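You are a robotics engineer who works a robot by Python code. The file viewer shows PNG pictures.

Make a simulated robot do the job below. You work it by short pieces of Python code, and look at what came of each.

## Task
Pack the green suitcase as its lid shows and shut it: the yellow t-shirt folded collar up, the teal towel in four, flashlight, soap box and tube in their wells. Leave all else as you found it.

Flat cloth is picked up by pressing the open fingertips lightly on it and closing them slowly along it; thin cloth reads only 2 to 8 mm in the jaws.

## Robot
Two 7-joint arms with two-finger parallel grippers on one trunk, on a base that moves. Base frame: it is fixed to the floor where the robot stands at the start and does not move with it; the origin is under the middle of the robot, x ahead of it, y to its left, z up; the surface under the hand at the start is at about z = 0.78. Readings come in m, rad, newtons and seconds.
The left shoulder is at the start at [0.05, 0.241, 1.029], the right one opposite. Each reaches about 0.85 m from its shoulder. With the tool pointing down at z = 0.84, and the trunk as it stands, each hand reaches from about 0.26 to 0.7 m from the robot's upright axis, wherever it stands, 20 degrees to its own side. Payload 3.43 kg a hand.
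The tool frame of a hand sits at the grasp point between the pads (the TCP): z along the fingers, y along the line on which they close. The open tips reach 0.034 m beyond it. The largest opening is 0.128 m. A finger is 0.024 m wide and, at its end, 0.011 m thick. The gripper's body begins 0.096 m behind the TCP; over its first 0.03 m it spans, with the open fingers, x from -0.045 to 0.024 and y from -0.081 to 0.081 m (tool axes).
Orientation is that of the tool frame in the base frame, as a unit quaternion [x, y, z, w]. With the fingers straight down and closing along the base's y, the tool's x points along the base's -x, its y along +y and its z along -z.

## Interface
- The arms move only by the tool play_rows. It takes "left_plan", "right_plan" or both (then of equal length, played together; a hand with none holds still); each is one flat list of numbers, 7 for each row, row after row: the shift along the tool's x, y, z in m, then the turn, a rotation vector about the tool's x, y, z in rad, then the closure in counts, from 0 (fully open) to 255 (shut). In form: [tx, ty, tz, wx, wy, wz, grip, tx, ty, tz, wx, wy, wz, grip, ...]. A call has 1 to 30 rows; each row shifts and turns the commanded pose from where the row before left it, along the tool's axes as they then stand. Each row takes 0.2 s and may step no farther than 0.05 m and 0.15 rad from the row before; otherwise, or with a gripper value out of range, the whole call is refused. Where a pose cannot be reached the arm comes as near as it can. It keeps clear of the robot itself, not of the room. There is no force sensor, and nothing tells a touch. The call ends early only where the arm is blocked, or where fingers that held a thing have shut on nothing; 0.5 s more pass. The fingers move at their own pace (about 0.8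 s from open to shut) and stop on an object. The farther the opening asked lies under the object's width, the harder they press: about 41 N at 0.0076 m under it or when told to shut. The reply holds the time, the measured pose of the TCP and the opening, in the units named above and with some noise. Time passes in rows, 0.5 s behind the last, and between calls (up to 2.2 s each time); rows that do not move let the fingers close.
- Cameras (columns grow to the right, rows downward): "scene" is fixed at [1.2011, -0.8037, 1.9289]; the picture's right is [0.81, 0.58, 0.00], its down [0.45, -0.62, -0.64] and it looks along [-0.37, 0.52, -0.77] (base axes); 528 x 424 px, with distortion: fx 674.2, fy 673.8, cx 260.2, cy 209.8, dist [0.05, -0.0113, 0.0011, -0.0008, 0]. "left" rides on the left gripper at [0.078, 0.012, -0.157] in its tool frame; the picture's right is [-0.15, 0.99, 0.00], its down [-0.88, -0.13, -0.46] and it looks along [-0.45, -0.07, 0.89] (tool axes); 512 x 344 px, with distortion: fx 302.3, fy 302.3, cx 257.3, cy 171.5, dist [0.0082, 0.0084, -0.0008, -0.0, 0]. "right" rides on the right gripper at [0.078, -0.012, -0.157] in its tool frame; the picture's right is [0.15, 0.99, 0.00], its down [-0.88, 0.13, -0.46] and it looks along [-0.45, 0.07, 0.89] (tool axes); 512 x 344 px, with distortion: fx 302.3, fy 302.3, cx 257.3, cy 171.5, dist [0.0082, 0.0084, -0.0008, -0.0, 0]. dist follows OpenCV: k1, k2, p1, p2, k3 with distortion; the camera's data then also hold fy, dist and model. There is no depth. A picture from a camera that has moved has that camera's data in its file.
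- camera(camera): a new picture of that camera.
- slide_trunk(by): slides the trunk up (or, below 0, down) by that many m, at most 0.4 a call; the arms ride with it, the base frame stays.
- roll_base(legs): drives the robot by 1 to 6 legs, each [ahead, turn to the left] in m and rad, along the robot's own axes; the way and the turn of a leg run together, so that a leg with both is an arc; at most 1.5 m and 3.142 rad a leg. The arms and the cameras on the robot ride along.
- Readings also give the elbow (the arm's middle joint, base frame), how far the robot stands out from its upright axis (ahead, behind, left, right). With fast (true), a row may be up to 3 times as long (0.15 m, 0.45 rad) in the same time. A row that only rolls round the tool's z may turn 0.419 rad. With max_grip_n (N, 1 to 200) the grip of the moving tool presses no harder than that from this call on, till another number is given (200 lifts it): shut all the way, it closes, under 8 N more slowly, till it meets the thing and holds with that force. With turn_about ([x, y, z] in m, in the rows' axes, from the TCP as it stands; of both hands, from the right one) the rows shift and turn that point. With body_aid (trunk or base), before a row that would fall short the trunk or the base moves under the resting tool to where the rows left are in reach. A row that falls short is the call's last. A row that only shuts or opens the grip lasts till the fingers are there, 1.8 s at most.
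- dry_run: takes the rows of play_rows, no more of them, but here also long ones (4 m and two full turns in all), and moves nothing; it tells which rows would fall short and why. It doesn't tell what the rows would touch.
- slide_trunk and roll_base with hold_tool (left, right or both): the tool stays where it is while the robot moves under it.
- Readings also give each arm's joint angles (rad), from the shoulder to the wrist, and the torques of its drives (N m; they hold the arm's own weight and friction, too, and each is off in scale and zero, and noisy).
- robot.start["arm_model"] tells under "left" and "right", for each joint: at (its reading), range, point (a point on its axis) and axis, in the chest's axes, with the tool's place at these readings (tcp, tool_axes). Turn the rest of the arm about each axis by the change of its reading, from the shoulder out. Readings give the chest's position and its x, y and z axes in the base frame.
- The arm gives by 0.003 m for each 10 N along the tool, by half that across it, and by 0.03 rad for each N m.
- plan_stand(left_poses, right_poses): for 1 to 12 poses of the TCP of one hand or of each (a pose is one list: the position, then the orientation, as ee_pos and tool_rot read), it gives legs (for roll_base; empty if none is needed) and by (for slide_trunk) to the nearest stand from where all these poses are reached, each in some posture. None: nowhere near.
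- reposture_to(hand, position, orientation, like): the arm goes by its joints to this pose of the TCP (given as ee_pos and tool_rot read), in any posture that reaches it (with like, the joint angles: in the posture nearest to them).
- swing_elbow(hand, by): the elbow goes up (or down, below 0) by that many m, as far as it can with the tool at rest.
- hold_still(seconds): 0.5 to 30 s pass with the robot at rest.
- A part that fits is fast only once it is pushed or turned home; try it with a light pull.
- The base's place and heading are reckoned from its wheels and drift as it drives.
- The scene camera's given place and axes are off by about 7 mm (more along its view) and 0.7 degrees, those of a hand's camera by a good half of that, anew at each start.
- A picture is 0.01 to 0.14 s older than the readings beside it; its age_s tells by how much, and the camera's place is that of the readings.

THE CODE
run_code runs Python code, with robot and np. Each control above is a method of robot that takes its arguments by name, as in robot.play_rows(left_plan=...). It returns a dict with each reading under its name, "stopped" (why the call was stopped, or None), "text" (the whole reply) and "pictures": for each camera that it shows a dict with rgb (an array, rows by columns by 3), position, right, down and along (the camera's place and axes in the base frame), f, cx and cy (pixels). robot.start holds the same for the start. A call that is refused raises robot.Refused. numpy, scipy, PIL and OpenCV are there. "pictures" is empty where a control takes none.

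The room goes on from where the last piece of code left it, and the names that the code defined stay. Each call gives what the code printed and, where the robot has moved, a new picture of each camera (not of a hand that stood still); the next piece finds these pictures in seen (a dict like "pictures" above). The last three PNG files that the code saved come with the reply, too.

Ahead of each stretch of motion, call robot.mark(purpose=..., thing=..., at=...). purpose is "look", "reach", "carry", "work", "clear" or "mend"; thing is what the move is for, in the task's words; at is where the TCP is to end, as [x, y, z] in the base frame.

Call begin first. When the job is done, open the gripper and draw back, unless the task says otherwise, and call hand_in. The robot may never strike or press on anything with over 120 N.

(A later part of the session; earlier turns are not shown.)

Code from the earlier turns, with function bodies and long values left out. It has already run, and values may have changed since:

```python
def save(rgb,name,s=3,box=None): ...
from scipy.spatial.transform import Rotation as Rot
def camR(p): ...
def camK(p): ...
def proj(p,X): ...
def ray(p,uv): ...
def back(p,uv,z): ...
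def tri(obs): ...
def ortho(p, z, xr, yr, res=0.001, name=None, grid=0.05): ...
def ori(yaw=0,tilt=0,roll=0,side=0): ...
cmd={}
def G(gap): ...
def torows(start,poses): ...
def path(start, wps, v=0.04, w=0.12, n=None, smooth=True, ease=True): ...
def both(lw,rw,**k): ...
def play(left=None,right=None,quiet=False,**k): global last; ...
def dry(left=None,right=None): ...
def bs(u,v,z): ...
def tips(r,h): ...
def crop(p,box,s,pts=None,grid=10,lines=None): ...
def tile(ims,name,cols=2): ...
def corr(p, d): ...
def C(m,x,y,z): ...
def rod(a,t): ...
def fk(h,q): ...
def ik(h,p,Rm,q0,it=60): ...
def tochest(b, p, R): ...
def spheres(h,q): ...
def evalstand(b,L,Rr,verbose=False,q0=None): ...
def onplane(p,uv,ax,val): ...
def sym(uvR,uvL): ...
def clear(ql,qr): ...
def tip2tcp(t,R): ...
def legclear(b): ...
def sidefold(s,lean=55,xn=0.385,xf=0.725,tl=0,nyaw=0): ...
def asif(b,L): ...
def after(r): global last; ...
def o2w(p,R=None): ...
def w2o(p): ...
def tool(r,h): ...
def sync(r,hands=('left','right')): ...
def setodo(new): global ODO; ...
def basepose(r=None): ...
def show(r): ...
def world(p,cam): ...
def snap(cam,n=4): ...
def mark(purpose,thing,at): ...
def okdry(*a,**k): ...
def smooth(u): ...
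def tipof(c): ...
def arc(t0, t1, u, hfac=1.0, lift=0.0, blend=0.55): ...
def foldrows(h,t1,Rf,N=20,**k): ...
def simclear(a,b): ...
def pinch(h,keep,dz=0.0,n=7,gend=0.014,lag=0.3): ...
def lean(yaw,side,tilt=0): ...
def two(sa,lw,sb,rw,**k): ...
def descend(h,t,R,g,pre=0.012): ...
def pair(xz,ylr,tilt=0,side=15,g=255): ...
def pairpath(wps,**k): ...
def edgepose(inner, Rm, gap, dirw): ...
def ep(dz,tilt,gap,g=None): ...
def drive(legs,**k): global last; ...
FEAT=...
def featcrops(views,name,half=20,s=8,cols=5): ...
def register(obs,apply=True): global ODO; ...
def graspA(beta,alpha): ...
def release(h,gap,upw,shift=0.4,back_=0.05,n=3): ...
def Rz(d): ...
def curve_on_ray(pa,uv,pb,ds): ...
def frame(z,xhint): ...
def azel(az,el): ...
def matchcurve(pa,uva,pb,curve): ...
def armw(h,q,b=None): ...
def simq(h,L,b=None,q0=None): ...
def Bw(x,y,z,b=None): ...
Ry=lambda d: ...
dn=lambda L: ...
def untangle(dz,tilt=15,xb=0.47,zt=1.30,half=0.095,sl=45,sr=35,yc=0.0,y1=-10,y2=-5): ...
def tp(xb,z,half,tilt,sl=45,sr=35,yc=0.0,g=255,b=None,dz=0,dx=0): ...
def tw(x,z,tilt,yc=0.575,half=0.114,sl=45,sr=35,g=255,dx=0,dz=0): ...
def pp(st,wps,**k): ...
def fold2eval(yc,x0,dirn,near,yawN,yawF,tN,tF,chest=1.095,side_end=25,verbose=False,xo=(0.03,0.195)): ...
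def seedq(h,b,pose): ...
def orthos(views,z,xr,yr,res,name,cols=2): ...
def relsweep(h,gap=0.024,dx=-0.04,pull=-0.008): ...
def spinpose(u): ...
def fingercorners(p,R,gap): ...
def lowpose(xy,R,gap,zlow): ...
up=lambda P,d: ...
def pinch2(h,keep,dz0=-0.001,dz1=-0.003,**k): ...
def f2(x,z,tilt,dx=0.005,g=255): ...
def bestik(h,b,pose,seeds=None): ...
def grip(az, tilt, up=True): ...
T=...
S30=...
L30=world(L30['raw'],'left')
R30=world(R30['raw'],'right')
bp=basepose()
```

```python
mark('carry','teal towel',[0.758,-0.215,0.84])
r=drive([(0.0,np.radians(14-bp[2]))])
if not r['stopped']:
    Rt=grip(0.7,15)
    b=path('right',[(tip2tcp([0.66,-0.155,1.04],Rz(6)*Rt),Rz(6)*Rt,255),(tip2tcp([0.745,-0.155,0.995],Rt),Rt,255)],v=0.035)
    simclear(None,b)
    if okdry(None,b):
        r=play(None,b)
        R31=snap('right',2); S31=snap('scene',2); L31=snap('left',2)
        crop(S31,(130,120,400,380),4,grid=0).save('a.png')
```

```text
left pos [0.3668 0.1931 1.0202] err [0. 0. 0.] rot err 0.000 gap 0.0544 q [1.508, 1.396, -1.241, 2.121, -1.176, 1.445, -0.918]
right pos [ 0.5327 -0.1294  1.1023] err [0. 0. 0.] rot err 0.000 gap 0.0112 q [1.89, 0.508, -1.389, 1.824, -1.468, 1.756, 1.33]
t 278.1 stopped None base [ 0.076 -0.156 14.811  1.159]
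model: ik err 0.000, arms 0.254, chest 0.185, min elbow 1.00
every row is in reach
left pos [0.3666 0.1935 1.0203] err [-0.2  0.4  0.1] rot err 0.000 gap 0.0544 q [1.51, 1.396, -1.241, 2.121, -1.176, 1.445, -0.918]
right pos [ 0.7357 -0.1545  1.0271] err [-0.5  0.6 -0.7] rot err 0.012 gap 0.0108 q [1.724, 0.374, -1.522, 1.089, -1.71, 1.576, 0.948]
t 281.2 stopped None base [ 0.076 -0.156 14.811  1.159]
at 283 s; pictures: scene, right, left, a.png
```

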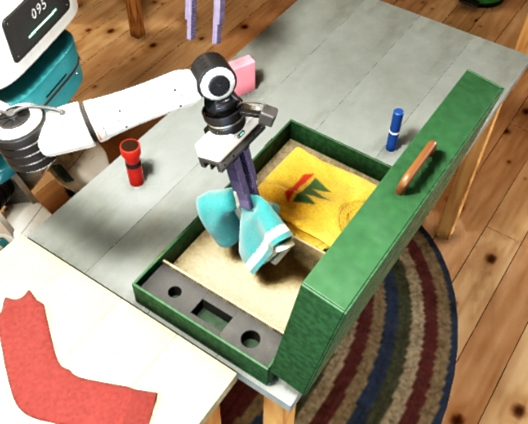

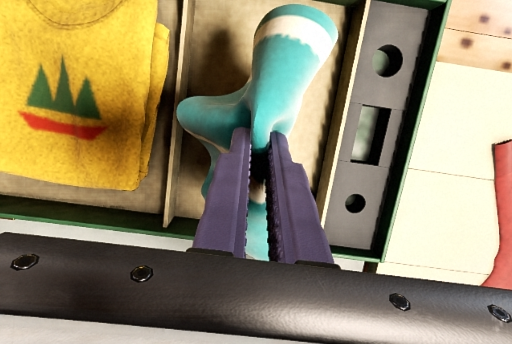

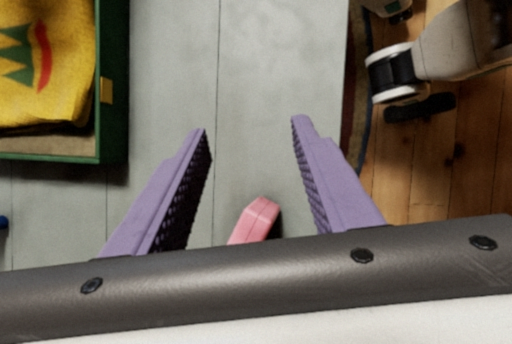

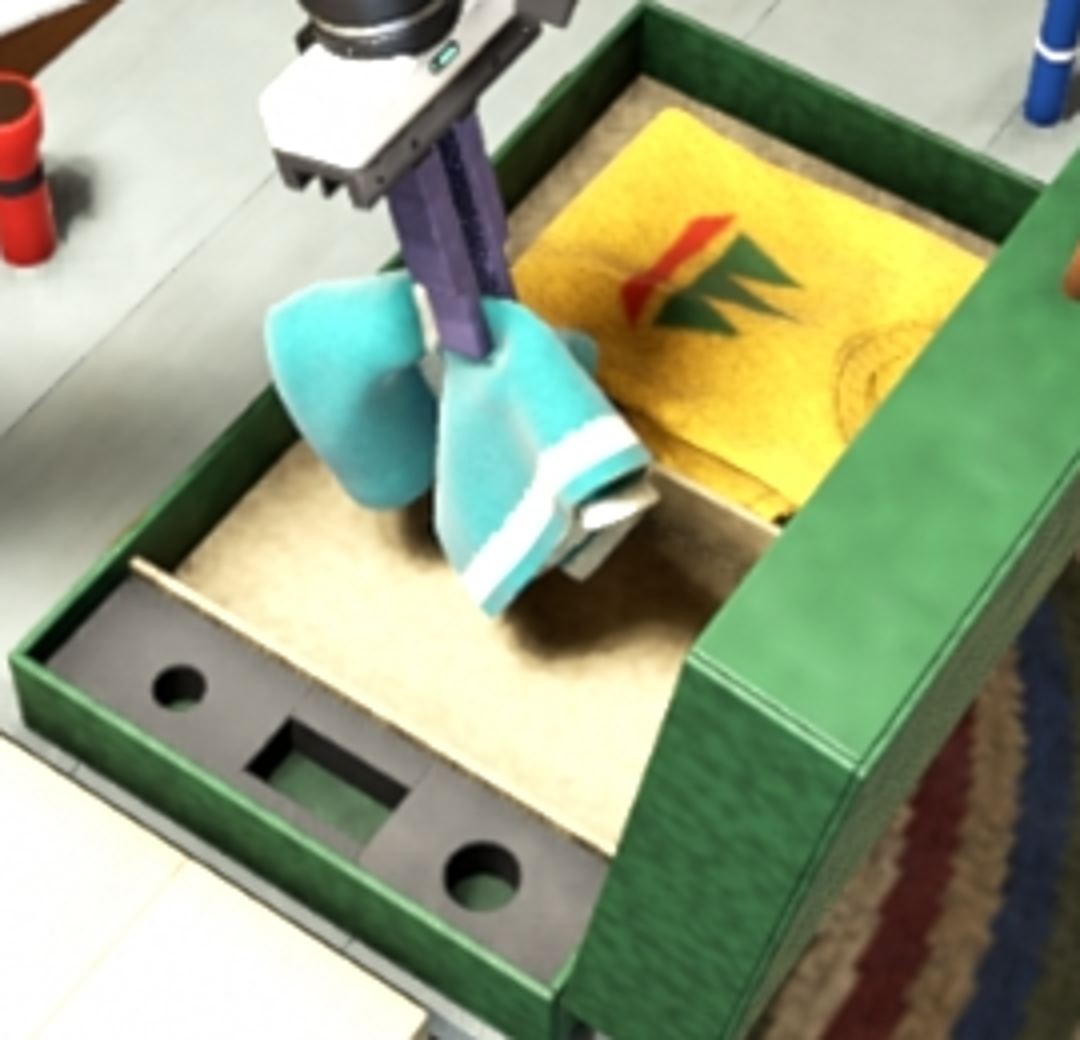

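```python
def blob(p,uv,rad,thr=None):
    im=np.asarray(p['rgb']).astype(float).mean(2); u,v=int(uv[0]),int(uv[1]); sub=im[v-rad:v+rad+1,u-rad:u+rad+1]
    return sub
tile([crop(R31,(320,20,420,120),7,pts=np.array([FEAT['wflash']]),grid=10),crop(R31,(310,170,410,270),7,pts=np.array([FEAT[k] for k in ('wtube','FRtop','d2front')]),grid=10),crop(R31,(130,170,230,270),7,pts=FEAT['d1front'],grid=10),crop(L31,(50,110,150,210),7,pts=FEAT['FLtop'],grid=10)],'a.png')
```

```text
at 283 s; pictures: a.png
```

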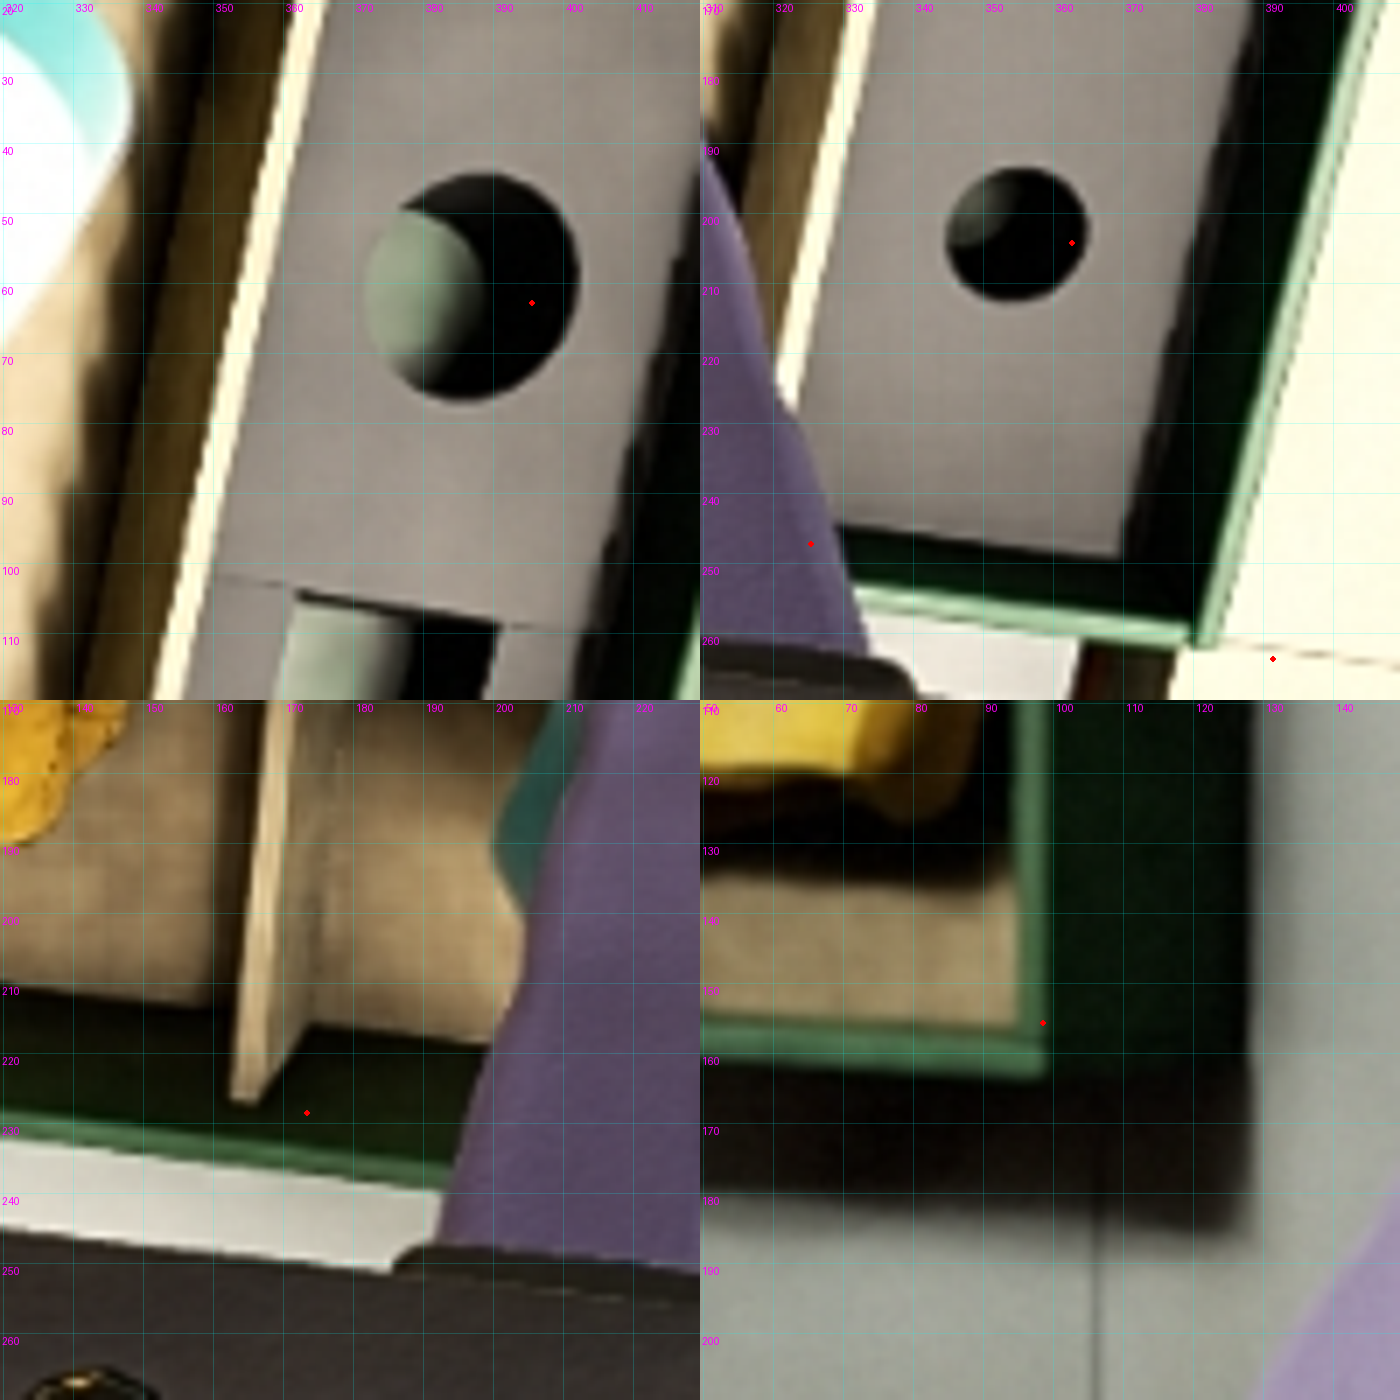

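```python
register([(R31,'wflash',(386.7,60.5)),(R31,'wtube',(354.8,203)),(R31,'FRtop',(383,262)),(R31,'d1front',(164.3,227)),(L31,'FLtop',(97.8,163.3))])
R31=world(R31['raw'],'right'); L31=world(L31['raw'],'left')
print(tipof(cmd['right']))
print('V tip',tri([(R31,(177,110)),(S31,(278,206))]))
print('spine far end',tri([(R31,(290,5)),(S31,(292,234))]))
tile([crop(R31,(160,0,360,270),3,grid=20),crop(S31,(180,170,310,290),6,grid=10)],'a.png')
for uv in [(253,273),(275,264),(227,246)]:
    for z in (0.85,0.88): print(uv,z,back(S31,uv,z).round(3),proj(R31,back(S31,uv,z)).round(0))
```

```text
odo [ 0.0569 -0.011  -0.0076] res [ 0.2  0.2  0.  -0.4  0.3  0.1  0.4 -0.1  0.2  1. ]
base [ 0.076 -0.167 14.803  1.159]
[ 0.7444 -0.166   0.995 ]
V tip (array([ 0.7583, -0.0923,  0.9252]), [[-0.9, -1.4], [-0.7, 0.1]])
spine far end (array([ 0.8397, -0.1701,  0.9797]), [[-0.8, -1.6], [-0.6, 0.1]])
(253, 273) 0.85 [[ 0.782 -0.206  0.85 ]] [[295. 104.]]
(253, 273) 0.88 [[ 0.793 -0.223  0.88 ]] [[318.  95.]]
(275, 264) 0.85 [[ 0.804 -0.164  0.85 ]] [[261.  77.]]
(275, 264) 0.88 [[ 0.815 -0.182  0.88 ]] [[282.  65.]]
(227, 246) 0.85 [[ 0.701 -0.184  0.85 ]] [[264. 170.]]
(227, 246) 0.88 [[ 0.715 -0.201  0.88 ]] [[283. 165.]]
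at 283 s; pictures: a.png
```

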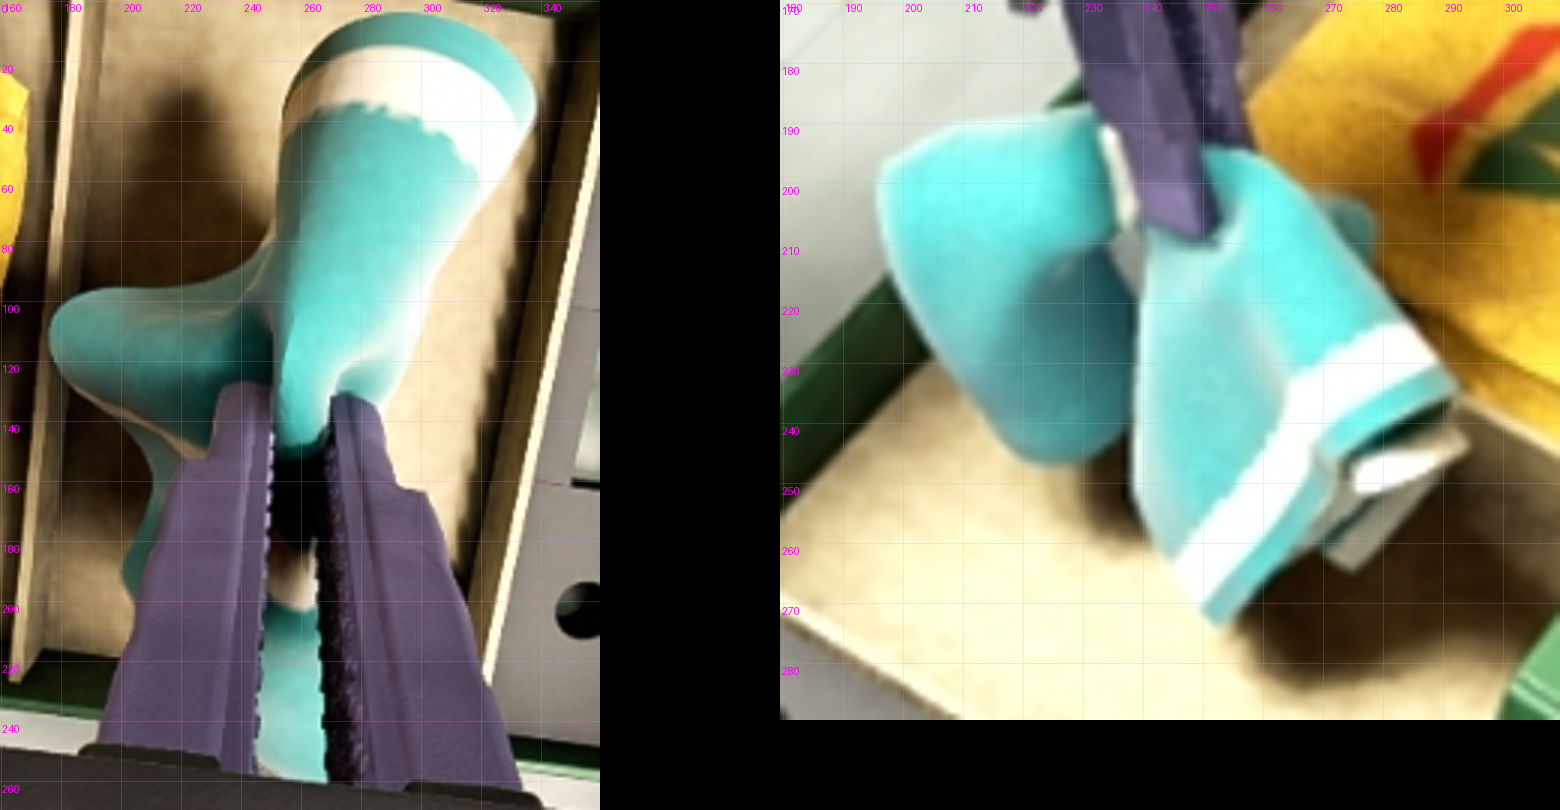

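```python
Rx=lambda d: Rot.from_euler('x',d,degrees=True)
def tl(y,z,t,g=255,x=0.757):
    R=Rx(t)*grip(0.7,15); return (tip2tcp([x,y,z],R),R,g)
b=path('right',[tl(-0.125,0.975,22),tl(-0.105,0.945,40)],v=0.025,w=0.1)
b2=path(b[-1],[tl(-0.15,0.90,40),tl(-0.2,0.85,36),tl(-0.215,0.81,30)])
simclear(None,b+b2)
if okdry(None,b+b2):
    mark('carry','teal towel',b2[-1][0]); r=play(None,b)
    R32=snap('right',2); S32=snap('scene',2)
    tile([crop(R32,(120,0,380,270),2.8,grid=20),crop(S32,(180,160,320,290),5.5,grid=10)],'a.png')
```

```text
model: ik err 0.000, arms 0.362, chest 0.200, min elbow 1.00
every row is in reach
left pos [0.3659 0.1827 1.0202] err [-0.3  0.5  0. ] rot err 0.000 gap 0.0544 q [1.51, 1.396, -1.241, 2.121, -1.176, 1.445, -0.918]
right pos [ 0.7477 -0.1254  0.9705] err [-0.5  0.8  0.4] rot err 0.005 gap 0.0104 q [1.363, 0.644, -1.262, 1.276, -1.52, 0.995, 0.873]
t 285.0 stopped None base [ 0.076 -0.167 14.803  1.159]
at 287 s; pictures: scene, right, a.png
```

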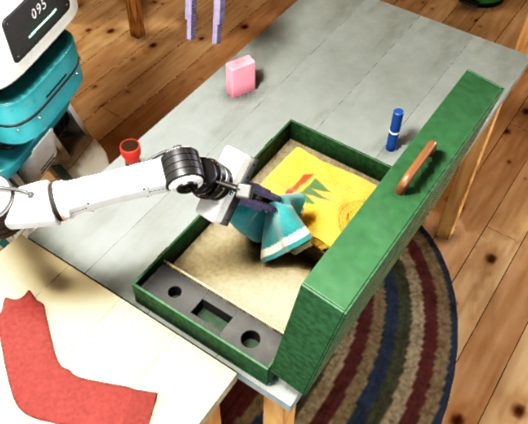

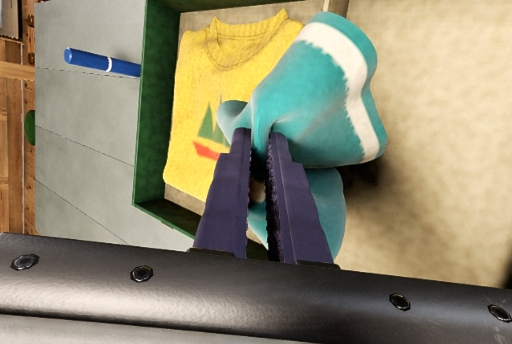

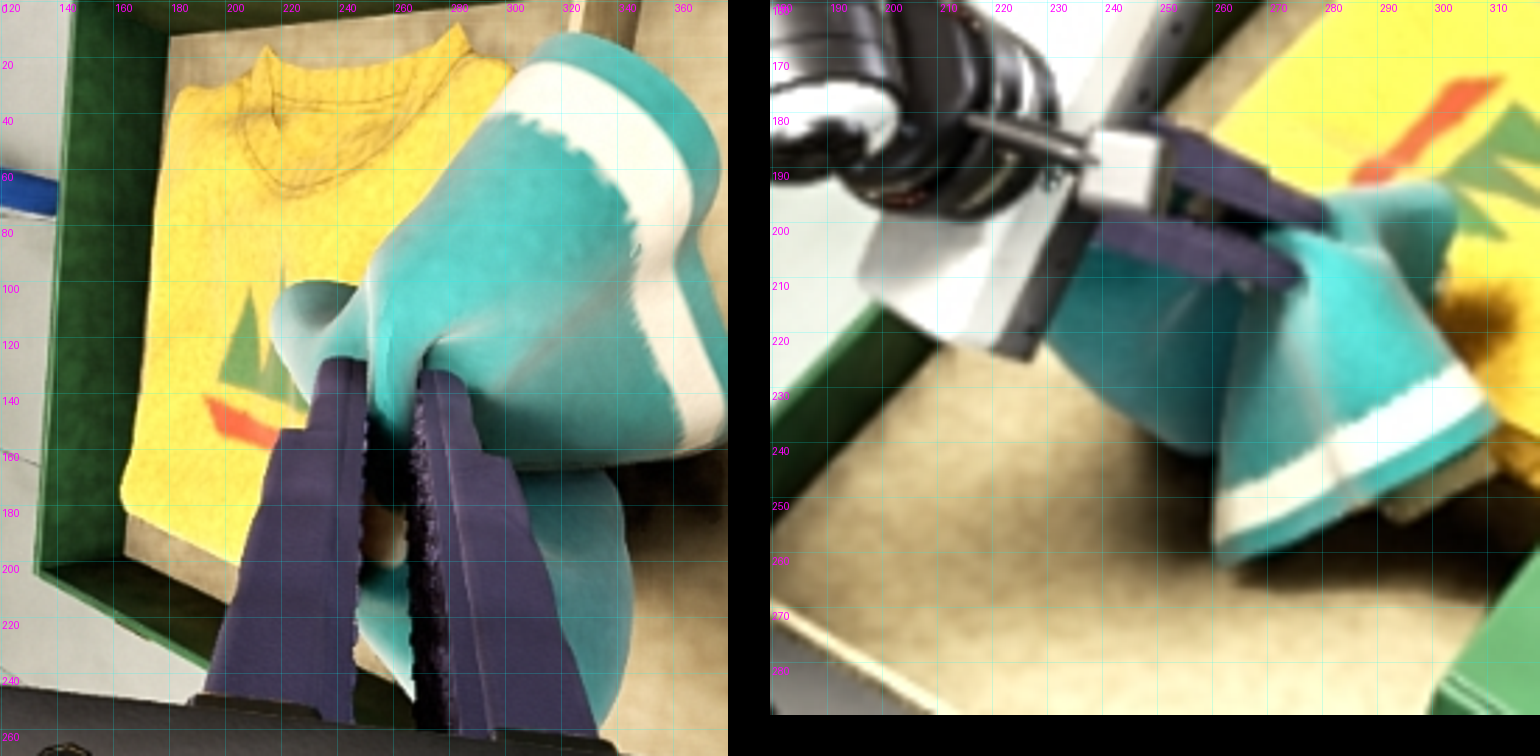

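```python
print('c1',tri([(R32,(383,153)),(S32,(262,262))]))
print('spine end',tri([(R32,(328,12)),(S32,(312,235))]))
print('V',tri([(R32,(218,108)),(S32,(302,195))]))
print('near',tri([(R32,(337,170)),(S32,(258,242))]))
for uv in [(295,254),(258,242)]:
    for z in (0.80,0.82,0.85): print(uv,z,back(S32,uv,z).round(3),proj(R32,back(S32,uv,z)).round(0))
print(tipof(cmd['right']))
crop(R32,(230,0,420,270),3.5,grid=10).save('a.png')
```

```text
c1 (array([ 0.7587, -0.1438,  0.7952]), [[-0.5, -0.7], [-0.4, 0.1]])
spine end (array([ 0.85  , -0.1167,  0.9208]), [[-8.3, -2.8], [-1.9, 2.3]])
V (array([ 0.7768, -0.0309,  0.9141]), [[0.8, -0.2], [0.0, -0.4]])
near (array([ 0.7295, -0.1093,  0.8057]), [[2.2, 2.9], [1.7, -0.5]])
(295, 254) 0.8 [[ 0.805 -0.09   0.8  ]] [[339.  98.]]
(295, 254) 0.82 [[ 0.812 -0.102  0.82 ]] [[345.  89.]]
(295, 254) 0.85 [[ 0.823 -0.121  0.85 ]] [[355.  73.]]
(258, 242) 0.8 [[ 0.725 -0.109  0.8  ]] [[340. 177.]]
(258, 242) 0.82 [[ 0.733 -0.121  0.82 ]] [[346. 173.]]
(258, 242) 0.85 [[ 0.746 -0.14   0.85 ]] [[356. 167.]]
[ 0.757 -0.105  0.945]
at 287 s; pictures: a.png
```

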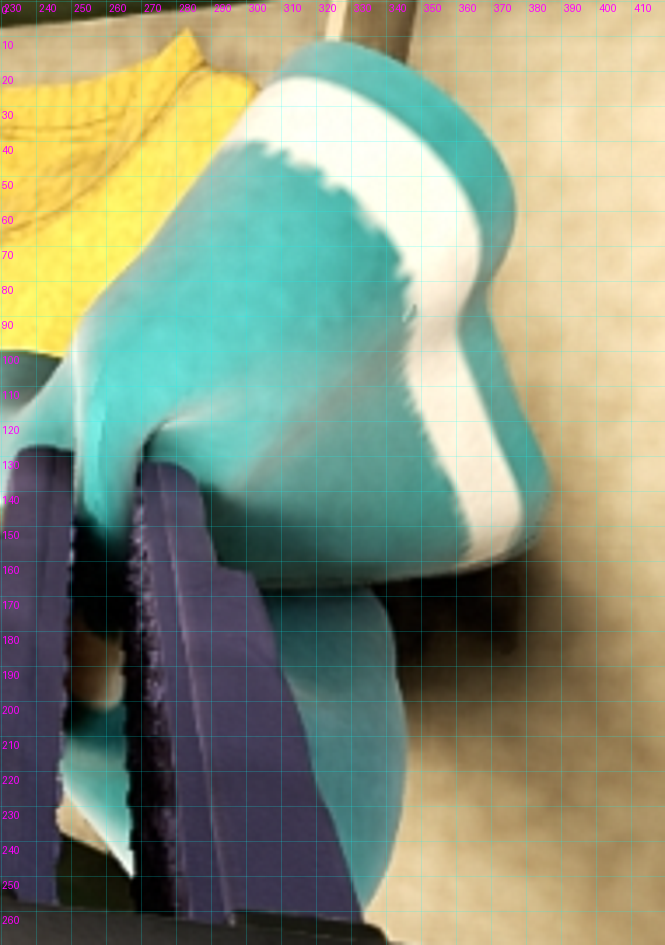

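```python
b=path('right',[tl(-0.07,0.985,40),tl(-0.02,0.982,40),tl(-0.015,0.96,40),tl(-0.06,0.95,42),tl(-0.115,0.912,44)],v=0.02,w=0.1)
simclear(None,b)
if okdry(None,b):
    mark('carry','teal towel',tl(-0.215,0.81,30)[0]); r=play(None,b)
    R33=snap('right',2); S33=snap('scene',2)
    tile([crop(R33,(120,0,400,270),2.6,grid=0),crop(S33,(190,150,340,290),5,grid=0)],'a.png')
```

```text
model: ik err 0.000, arms 0.362, chest 0.200, min elbow 1.00
every row is in reach
left pos [0.3659 0.1825 1.0202] err [-0.3  0.3  0. ] rot err 0.000 gap 0.0544 q [1.51, 1.396, -1.241, 2.121, -1.175, 1.447, -0.918]
right pos [ 0.7479 -0.1383  0.9349] err [-0.3 -0.4 -0.6] rot err 0.004 gap 0.0104 q [1.267, 0.693, -1.257, 1.286, -1.459, 0.883, 0.778]
t 289.7 stopped None base [ 0.076 -0.167 14.803  1.159]
at 290 s; pictures: scene, right, a.png
```

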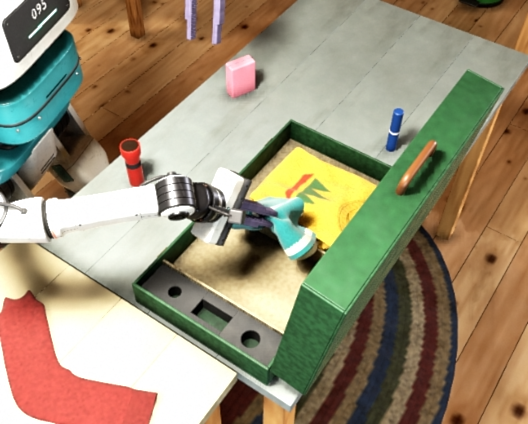

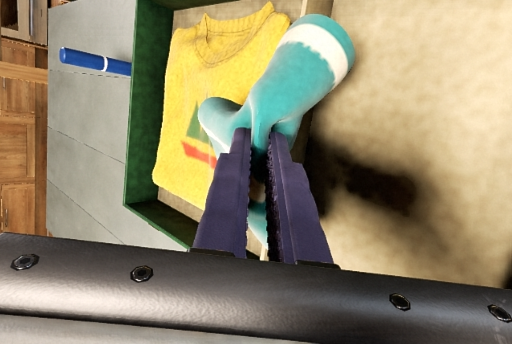

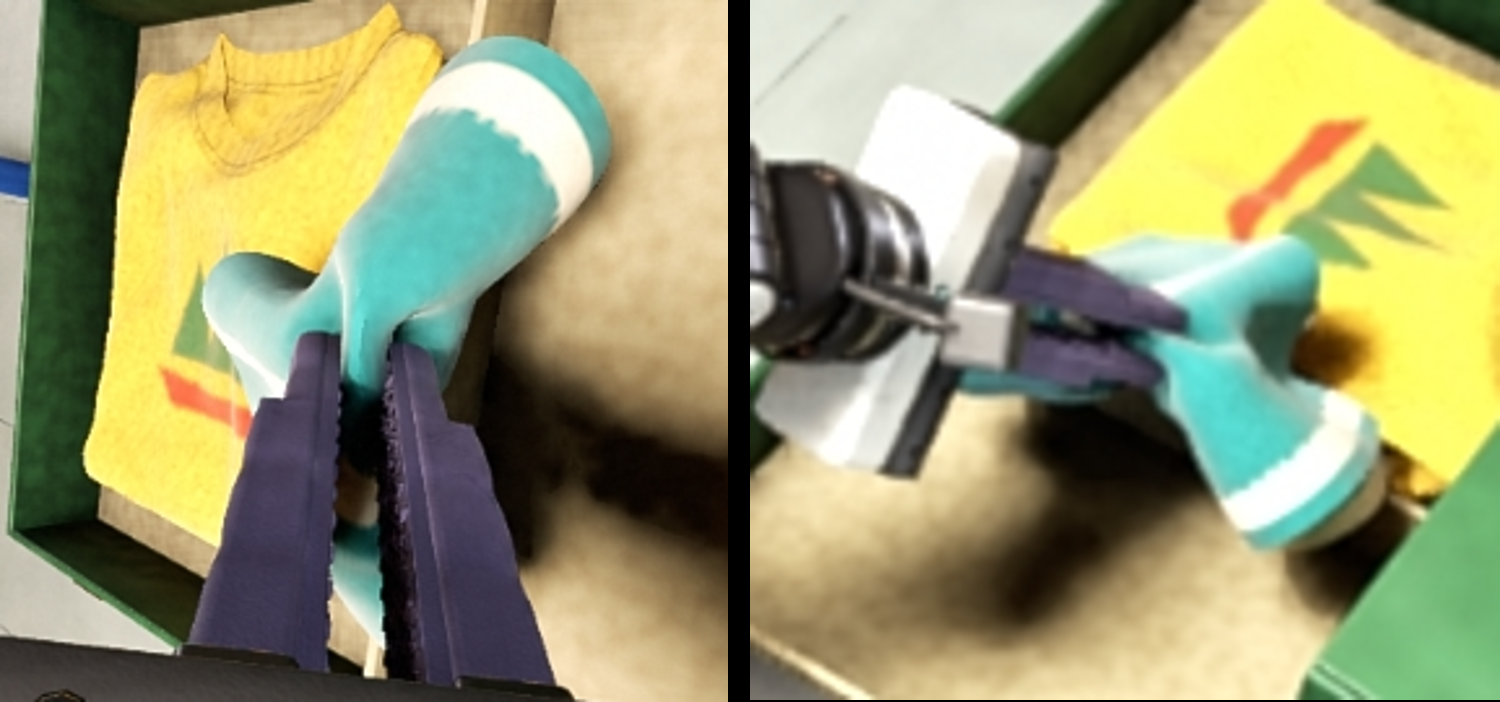

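```python
b=path('right',[tl(-0.145,0.872,44),tl(-0.175,0.838,42)],v=0.015,w=0.1)
if okdry(None,b):
    r=play(None,b)
    R34=snap('right',2); S34=snap('scene',2)
    tile([crop(R34,(120,0,400,270),2.6,grid=0),crop(S34,(170,170,330,320),4.7,grid=0)],'a.png')
```

```text
every row is in reach
left pos [0.366  0.1826 1.0202] err [-0.2  0.4  0. ] rot err 0.000 gap 0.0544 q [1.51, 1.396, -1.241, 2.121, -1.175, 1.447, -0.918]
right pos [ 0.7481 -0.1974  0.8617] err [-0.1 -0.3 -0.6] rot err 0.003 gap 0.0104 q [1.121, 0.775, -1.236, 1.25, -1.403, 0.826, 0.579]
t 292.0 stopped None base [ 0.076 -0.167 14.803  1.159]
at 292 s; pictures: scene, right, a.png
```

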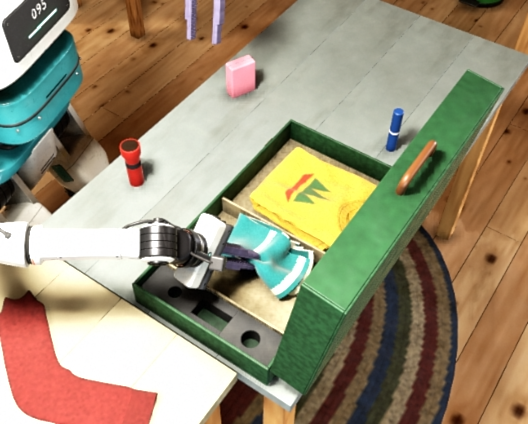

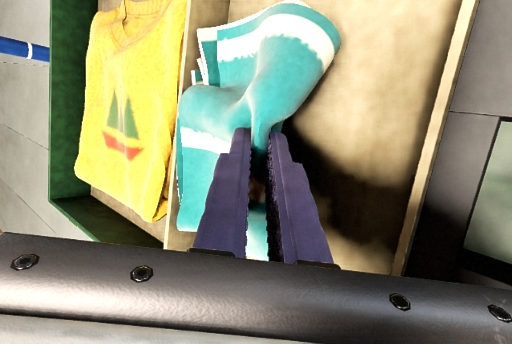

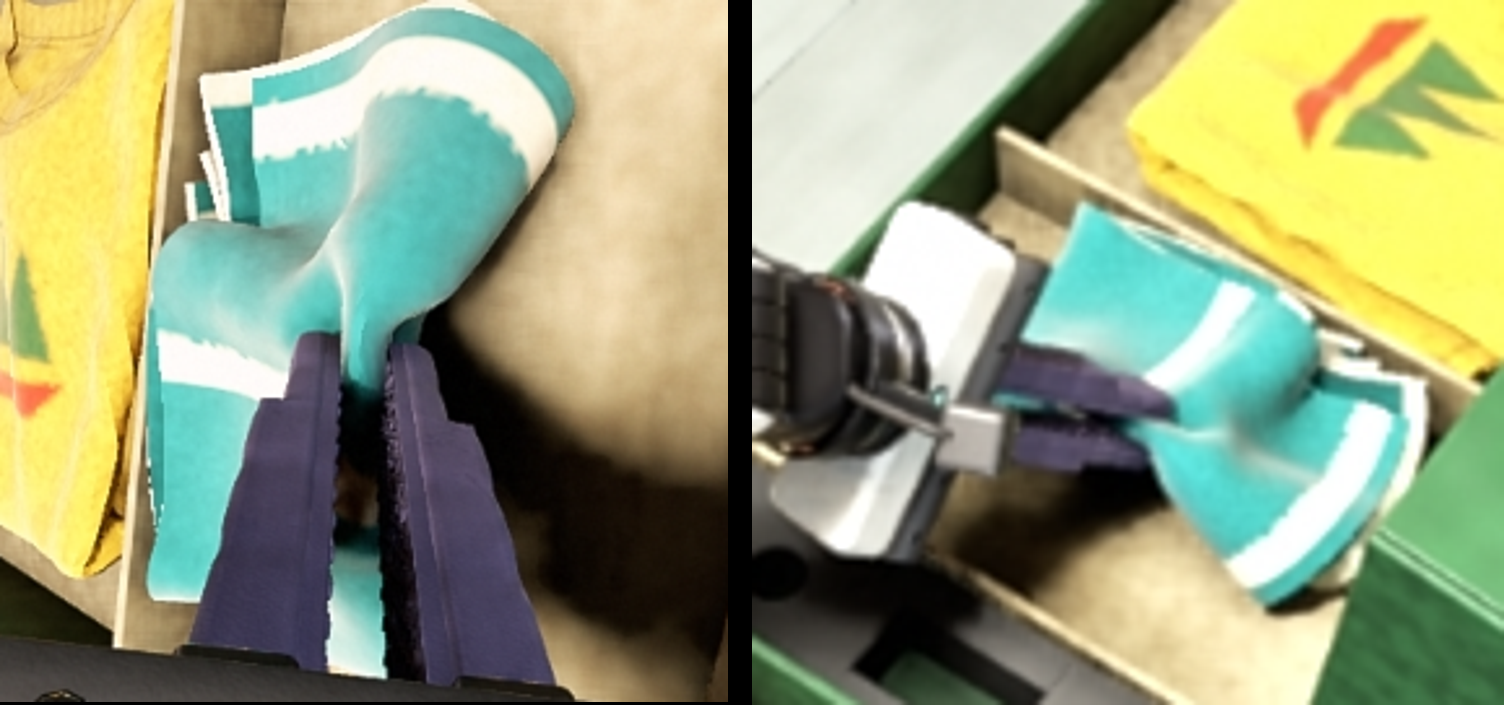

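```python
b=path('right',[tl(-0.20,0.815,36),tl(-0.222,0.807,31)],v=0.012,w=0.1)
if okdry(None,b):
    r=play(None,b)
    R35=snap('right',2); S35=snap('scene',2)
    tile([crop(R35,(120,0,400,270),2.6,grid=0),crop(S35,(160,180,320,330),4.7,grid=0)],'a.png')
```

```text
every row is in reach
left pos [0.3659 0.1826 1.0202] err [-0.3  0.4  0. ] rot err 0.000 gap 0.0544 q [1.51, 1.395, -1.241, 2.121, -1.175, 1.447, -0.918]
right pos [ 0.7478 -0.2384  0.8357] err [-0.4  0.6  0.6] rot err 0.003 gap 0.0104 q [1.171, 0.796, -1.321, 1.251, -1.539, 0.904, 0.646]
t 293.6 stopped None base [ 0.076 -0.167 14.803  1.159]
at 294 s; pictures: scene, right, a.png
```

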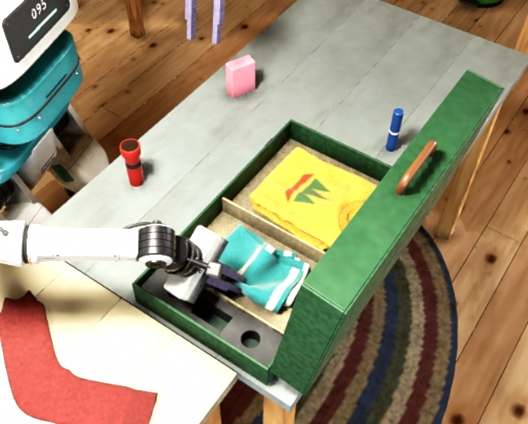

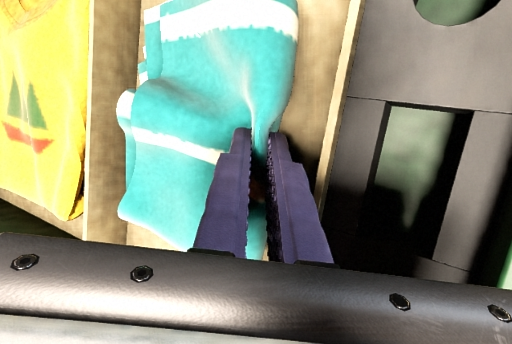

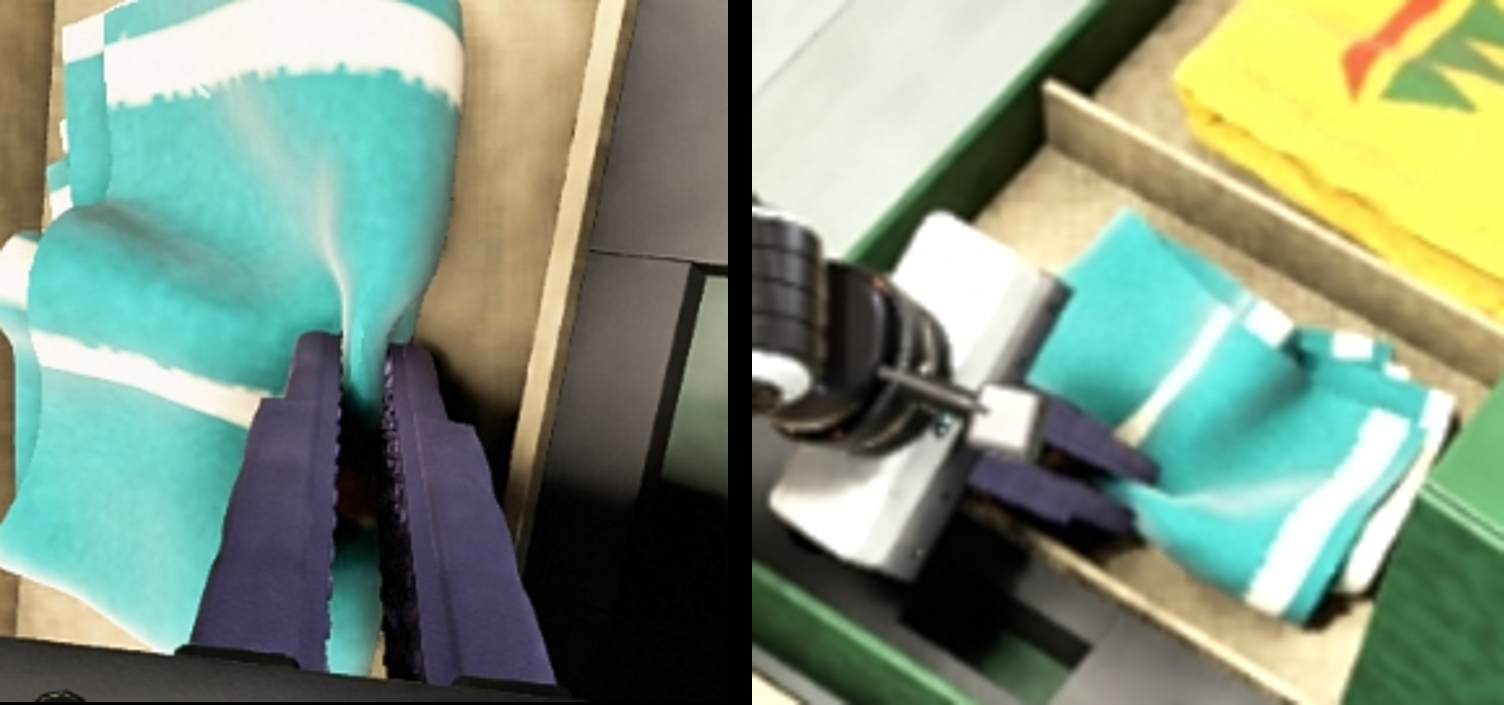

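```python
p,R,_=cmd['right']; yv=R.apply([0,1,0]); yv=yv*np.sign(yv[2]); gap=0.034; s=0.75*(gap-0.0104)/2
b=[(p+yv*s*0.35,R,G(0.02)),(p+yv*s,R,G(gap)),(p+yv*s,R,G(gap))]
t=tipof(b[-1]); Rv=grip(0.7,12)
b+=path(b[-1],[tl(t[1]-0.012,0.85,24,G(0.04)),(tip2tcp([0.765,-0.185,0.90],Rx(8)*Rv),Rx(8)*Rv,G(0.05))],v=0.025)
if okdry(None,b):
    mark('clear','teal towel',b[-1][0]); r=play(None,b)
    R36=snap('right'); S36=snap('scene')
    tile([crop(R36,(80,0,400,260),2.3,grid=0),crop(S36,(160,180,320,330),4.7,grid=0)],'a.png')
    orthos([S36,R36],0.80,(0.60,0.92),(-0.30,-0.04),0.0004,'b.png')
```

```text
every row is in reach
left pos [0.366  0.1823 1.0204] err [-0.2  0.1  0.2] rot err 0.003 gap 0.0544 q [1.51, 1.395, -1.241, 2.121, -1.175, 1.447, -0.918]
right pos [ 0.7576 -0.1901  0.9332] err [-0.3 -0.4  0.3] rot err 0.005 gap 0.0486 q [1.517, 0.473, -1.452, 1.058, -1.728, 1.384, 0.846]
t 295.9 stopped None base [ 0.076 -0.167 14.803  1.159]
at 296 s; pictures: scene, right, a.png, b.png
```

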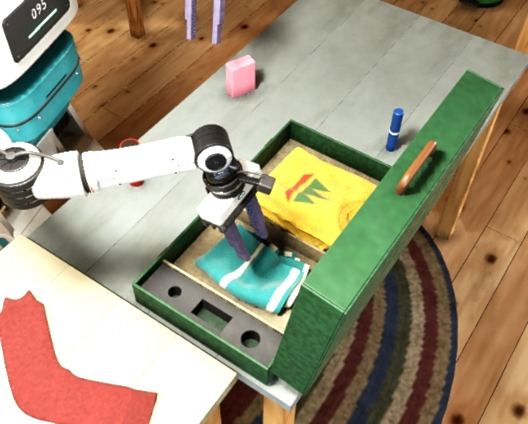

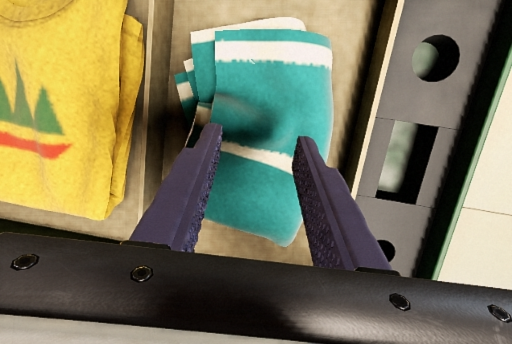

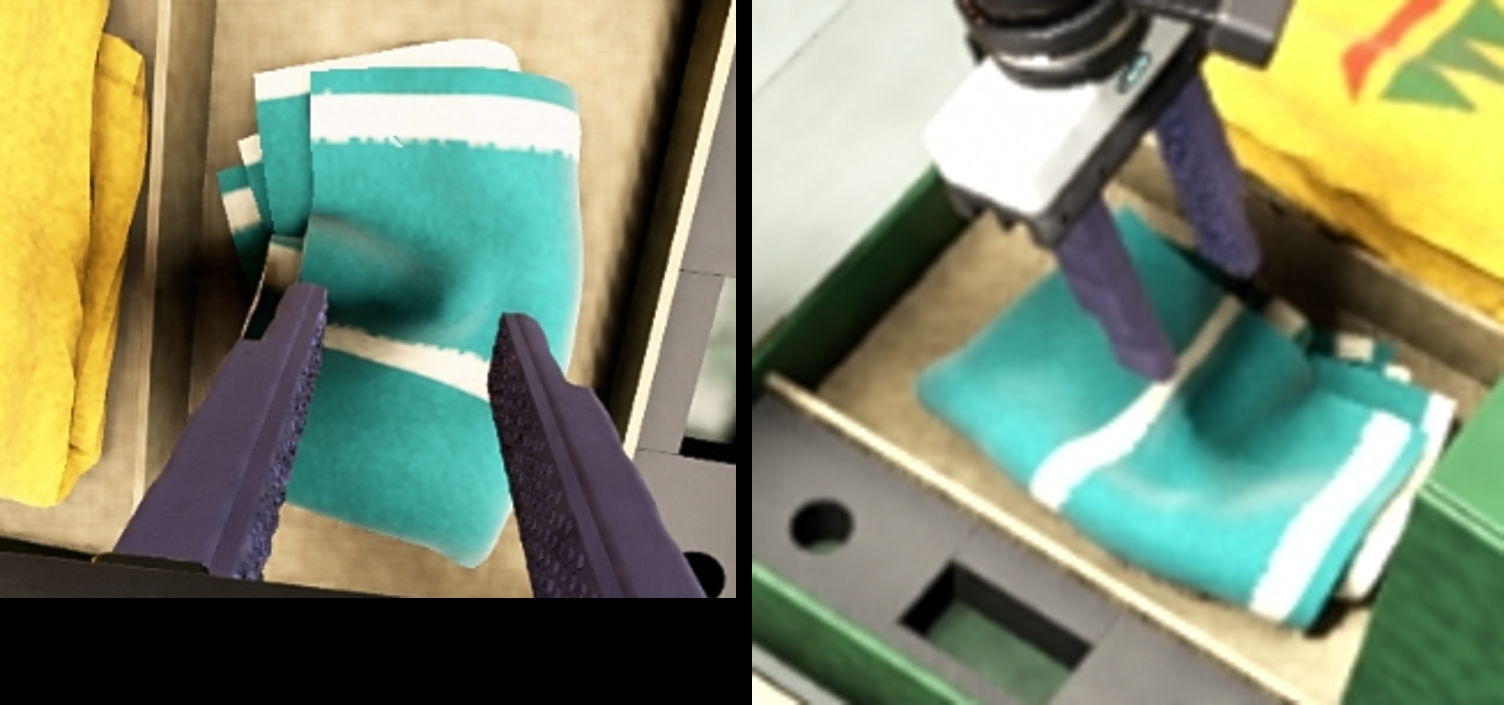

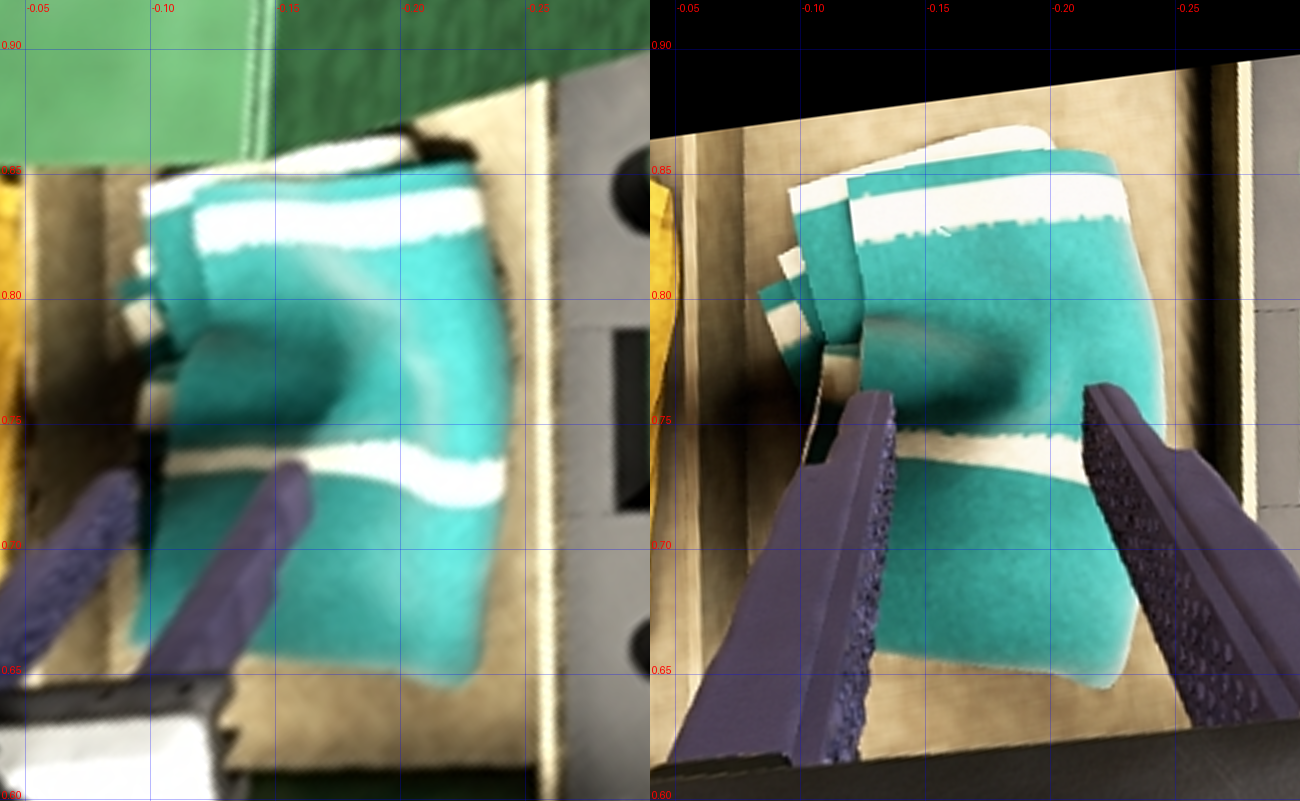

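```python
print('L1 corner',back(R36,(175.3,74.8),0.790),'L1 edge',back(R36,[(181,99),(187,118)],0.790))
print('L2 corner',back(R36,(183.5,60),0.795),back(R36,[(189,80),(193,97)],0.795))
print('L3',back(R36,[(190.5,32),(193,65),(197,100)],0.80))
print('L4',back(R36,[(215,31),(215,70)],0.805))
print('divider',back(R36,[(152,60),(150,150)],0.829),back(R36,[(171,60),(163,150)],0.786))
print('ruck top',tri([(R36,(196,112)),(S36,(271,243))]))
tile([crop(R36,(150,20,250,150),6,grid=10),crop(S36,(250,225,320,285),11,grid=10)],'a.png')
```

```text
L1 corner [[ 0.8037 -0.0807  0.79  ]] L1 edge [[ 0.7809 -0.0889  0.79  ]
 [ 0.7627 -0.0972  0.79  ]]
L2 corner [[ 0.8188 -0.0896  0.795 ]] [[ 0.8009 -0.097   0.795 ]
 [ 0.7852 -0.1029  0.795 ]]
L3 [[ 0.8443 -0.0957  0.8   ]
 [ 0.8154 -0.1012  0.8   ]
 [ 0.7833 -0.1088  0.8   ]]
L4 [[ 0.8477 -0.1203  0.805 ]
 [ 0.8139 -0.1245  0.805 ]]
divider [[ 0.8125 -0.0735  0.829 ]
 [ 0.7315 -0.0774  0.829 ]] [[ 0.8173 -0.0735  0.786 ]
 [ 0.7232 -0.0727  0.786 ]]
ruck top (array([ 0.7747, -0.1291,  0.8586]), [[2.7, 3.6], [1.7, -0.3]])
at 296 s; pictures: a.png
```

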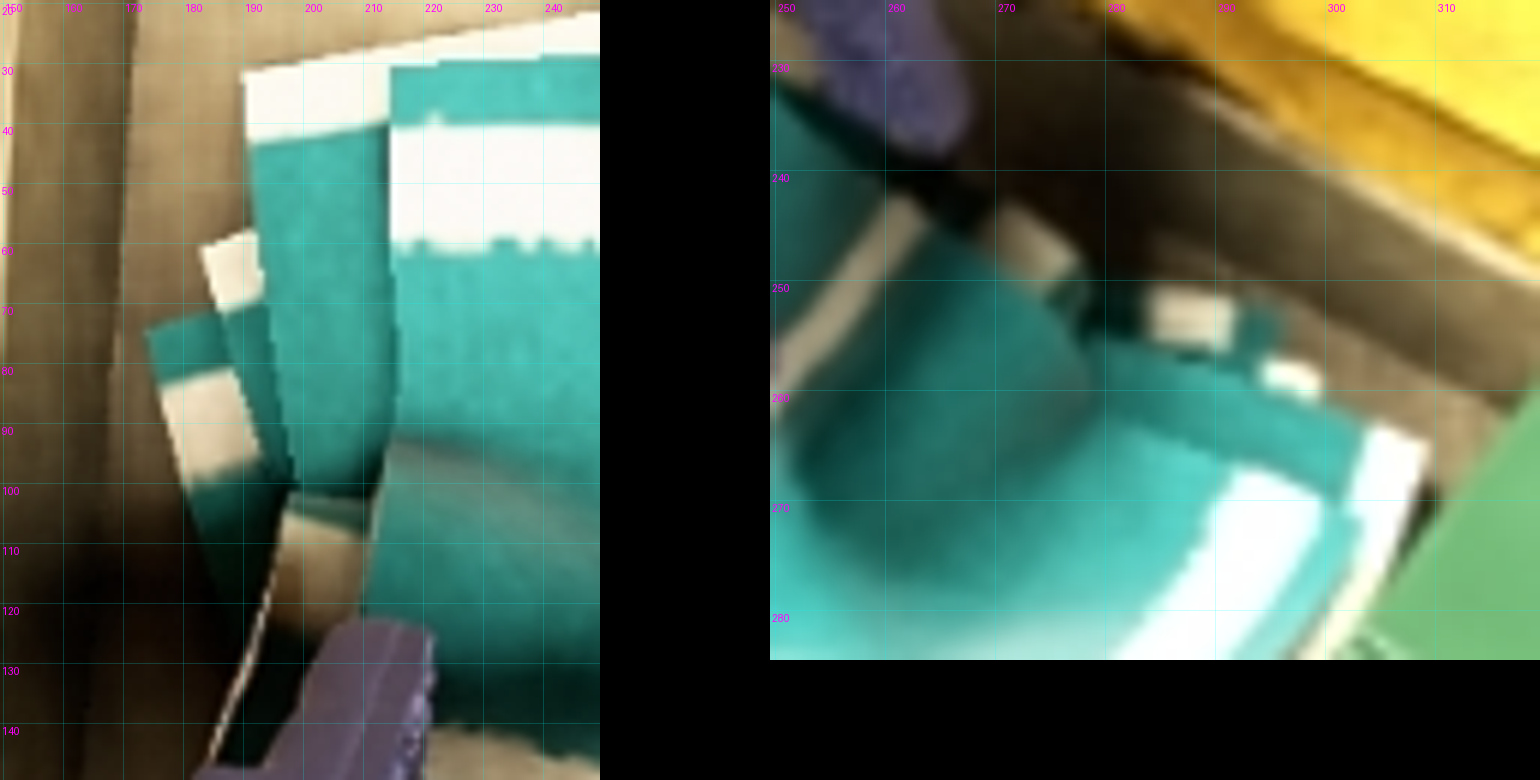

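```python
def edgetip(pt,az,tilt,g=255):
    R=grip(az,tilt); x=R.apply([1,0,0]); return (tip2tcp(np.array(pt)+0.012*x,R),R,g)
b=path('right',[edgetip((0.793,-0.112,0.875),16,26,G(0.012)),edgetip((0.799,-0.097,0.835),18,29),edgetip((0.799,-0.097,0.803),18,30)],v=0.025)
st=path(b[-1],[edgetip((0.799,-0.097,0.792),18,30),edgetip((0.835,-0.108,0.792),16,36),edgetip((0.868,-0.128,0.792),14,42)])
simclear(None,b+st)
if okdry(None,b+st):
    mark('mend','teal towel',st[-1][0]); r=play(None,b)
    R37=snap('right'); S37=snap('scene')
    tile([crop(R37,(150,20,380,230),3.2,grid=0),crop(S37,(230,200,330,300),7,grid=0)],'a.png')
```

```text
model: ik err 0.000, arms 0.362, chest 0.201, min elbow 0.76
every row is in reach
left pos [0.366  0.1825 1.0203] err [-0.2  0.3  0.1] rot err 0.001 gap 0.0544 q [1.51, 1.395, -1.241, 2.121, -1.175, 1.447, -0.918]
right pos [ 0.7917 -0.0981  0.8379] err [-1.   1.  -0.5] rot err 0.003 gap 0.0 q [1.37, 0.237, -1.597, 0.902, -2.037, 0.988, 0.759]
t 298.0 stopped None base [ 0.076 -0.167 14.803  1.159]
at 298 s; pictures: scene, right, a.png
```

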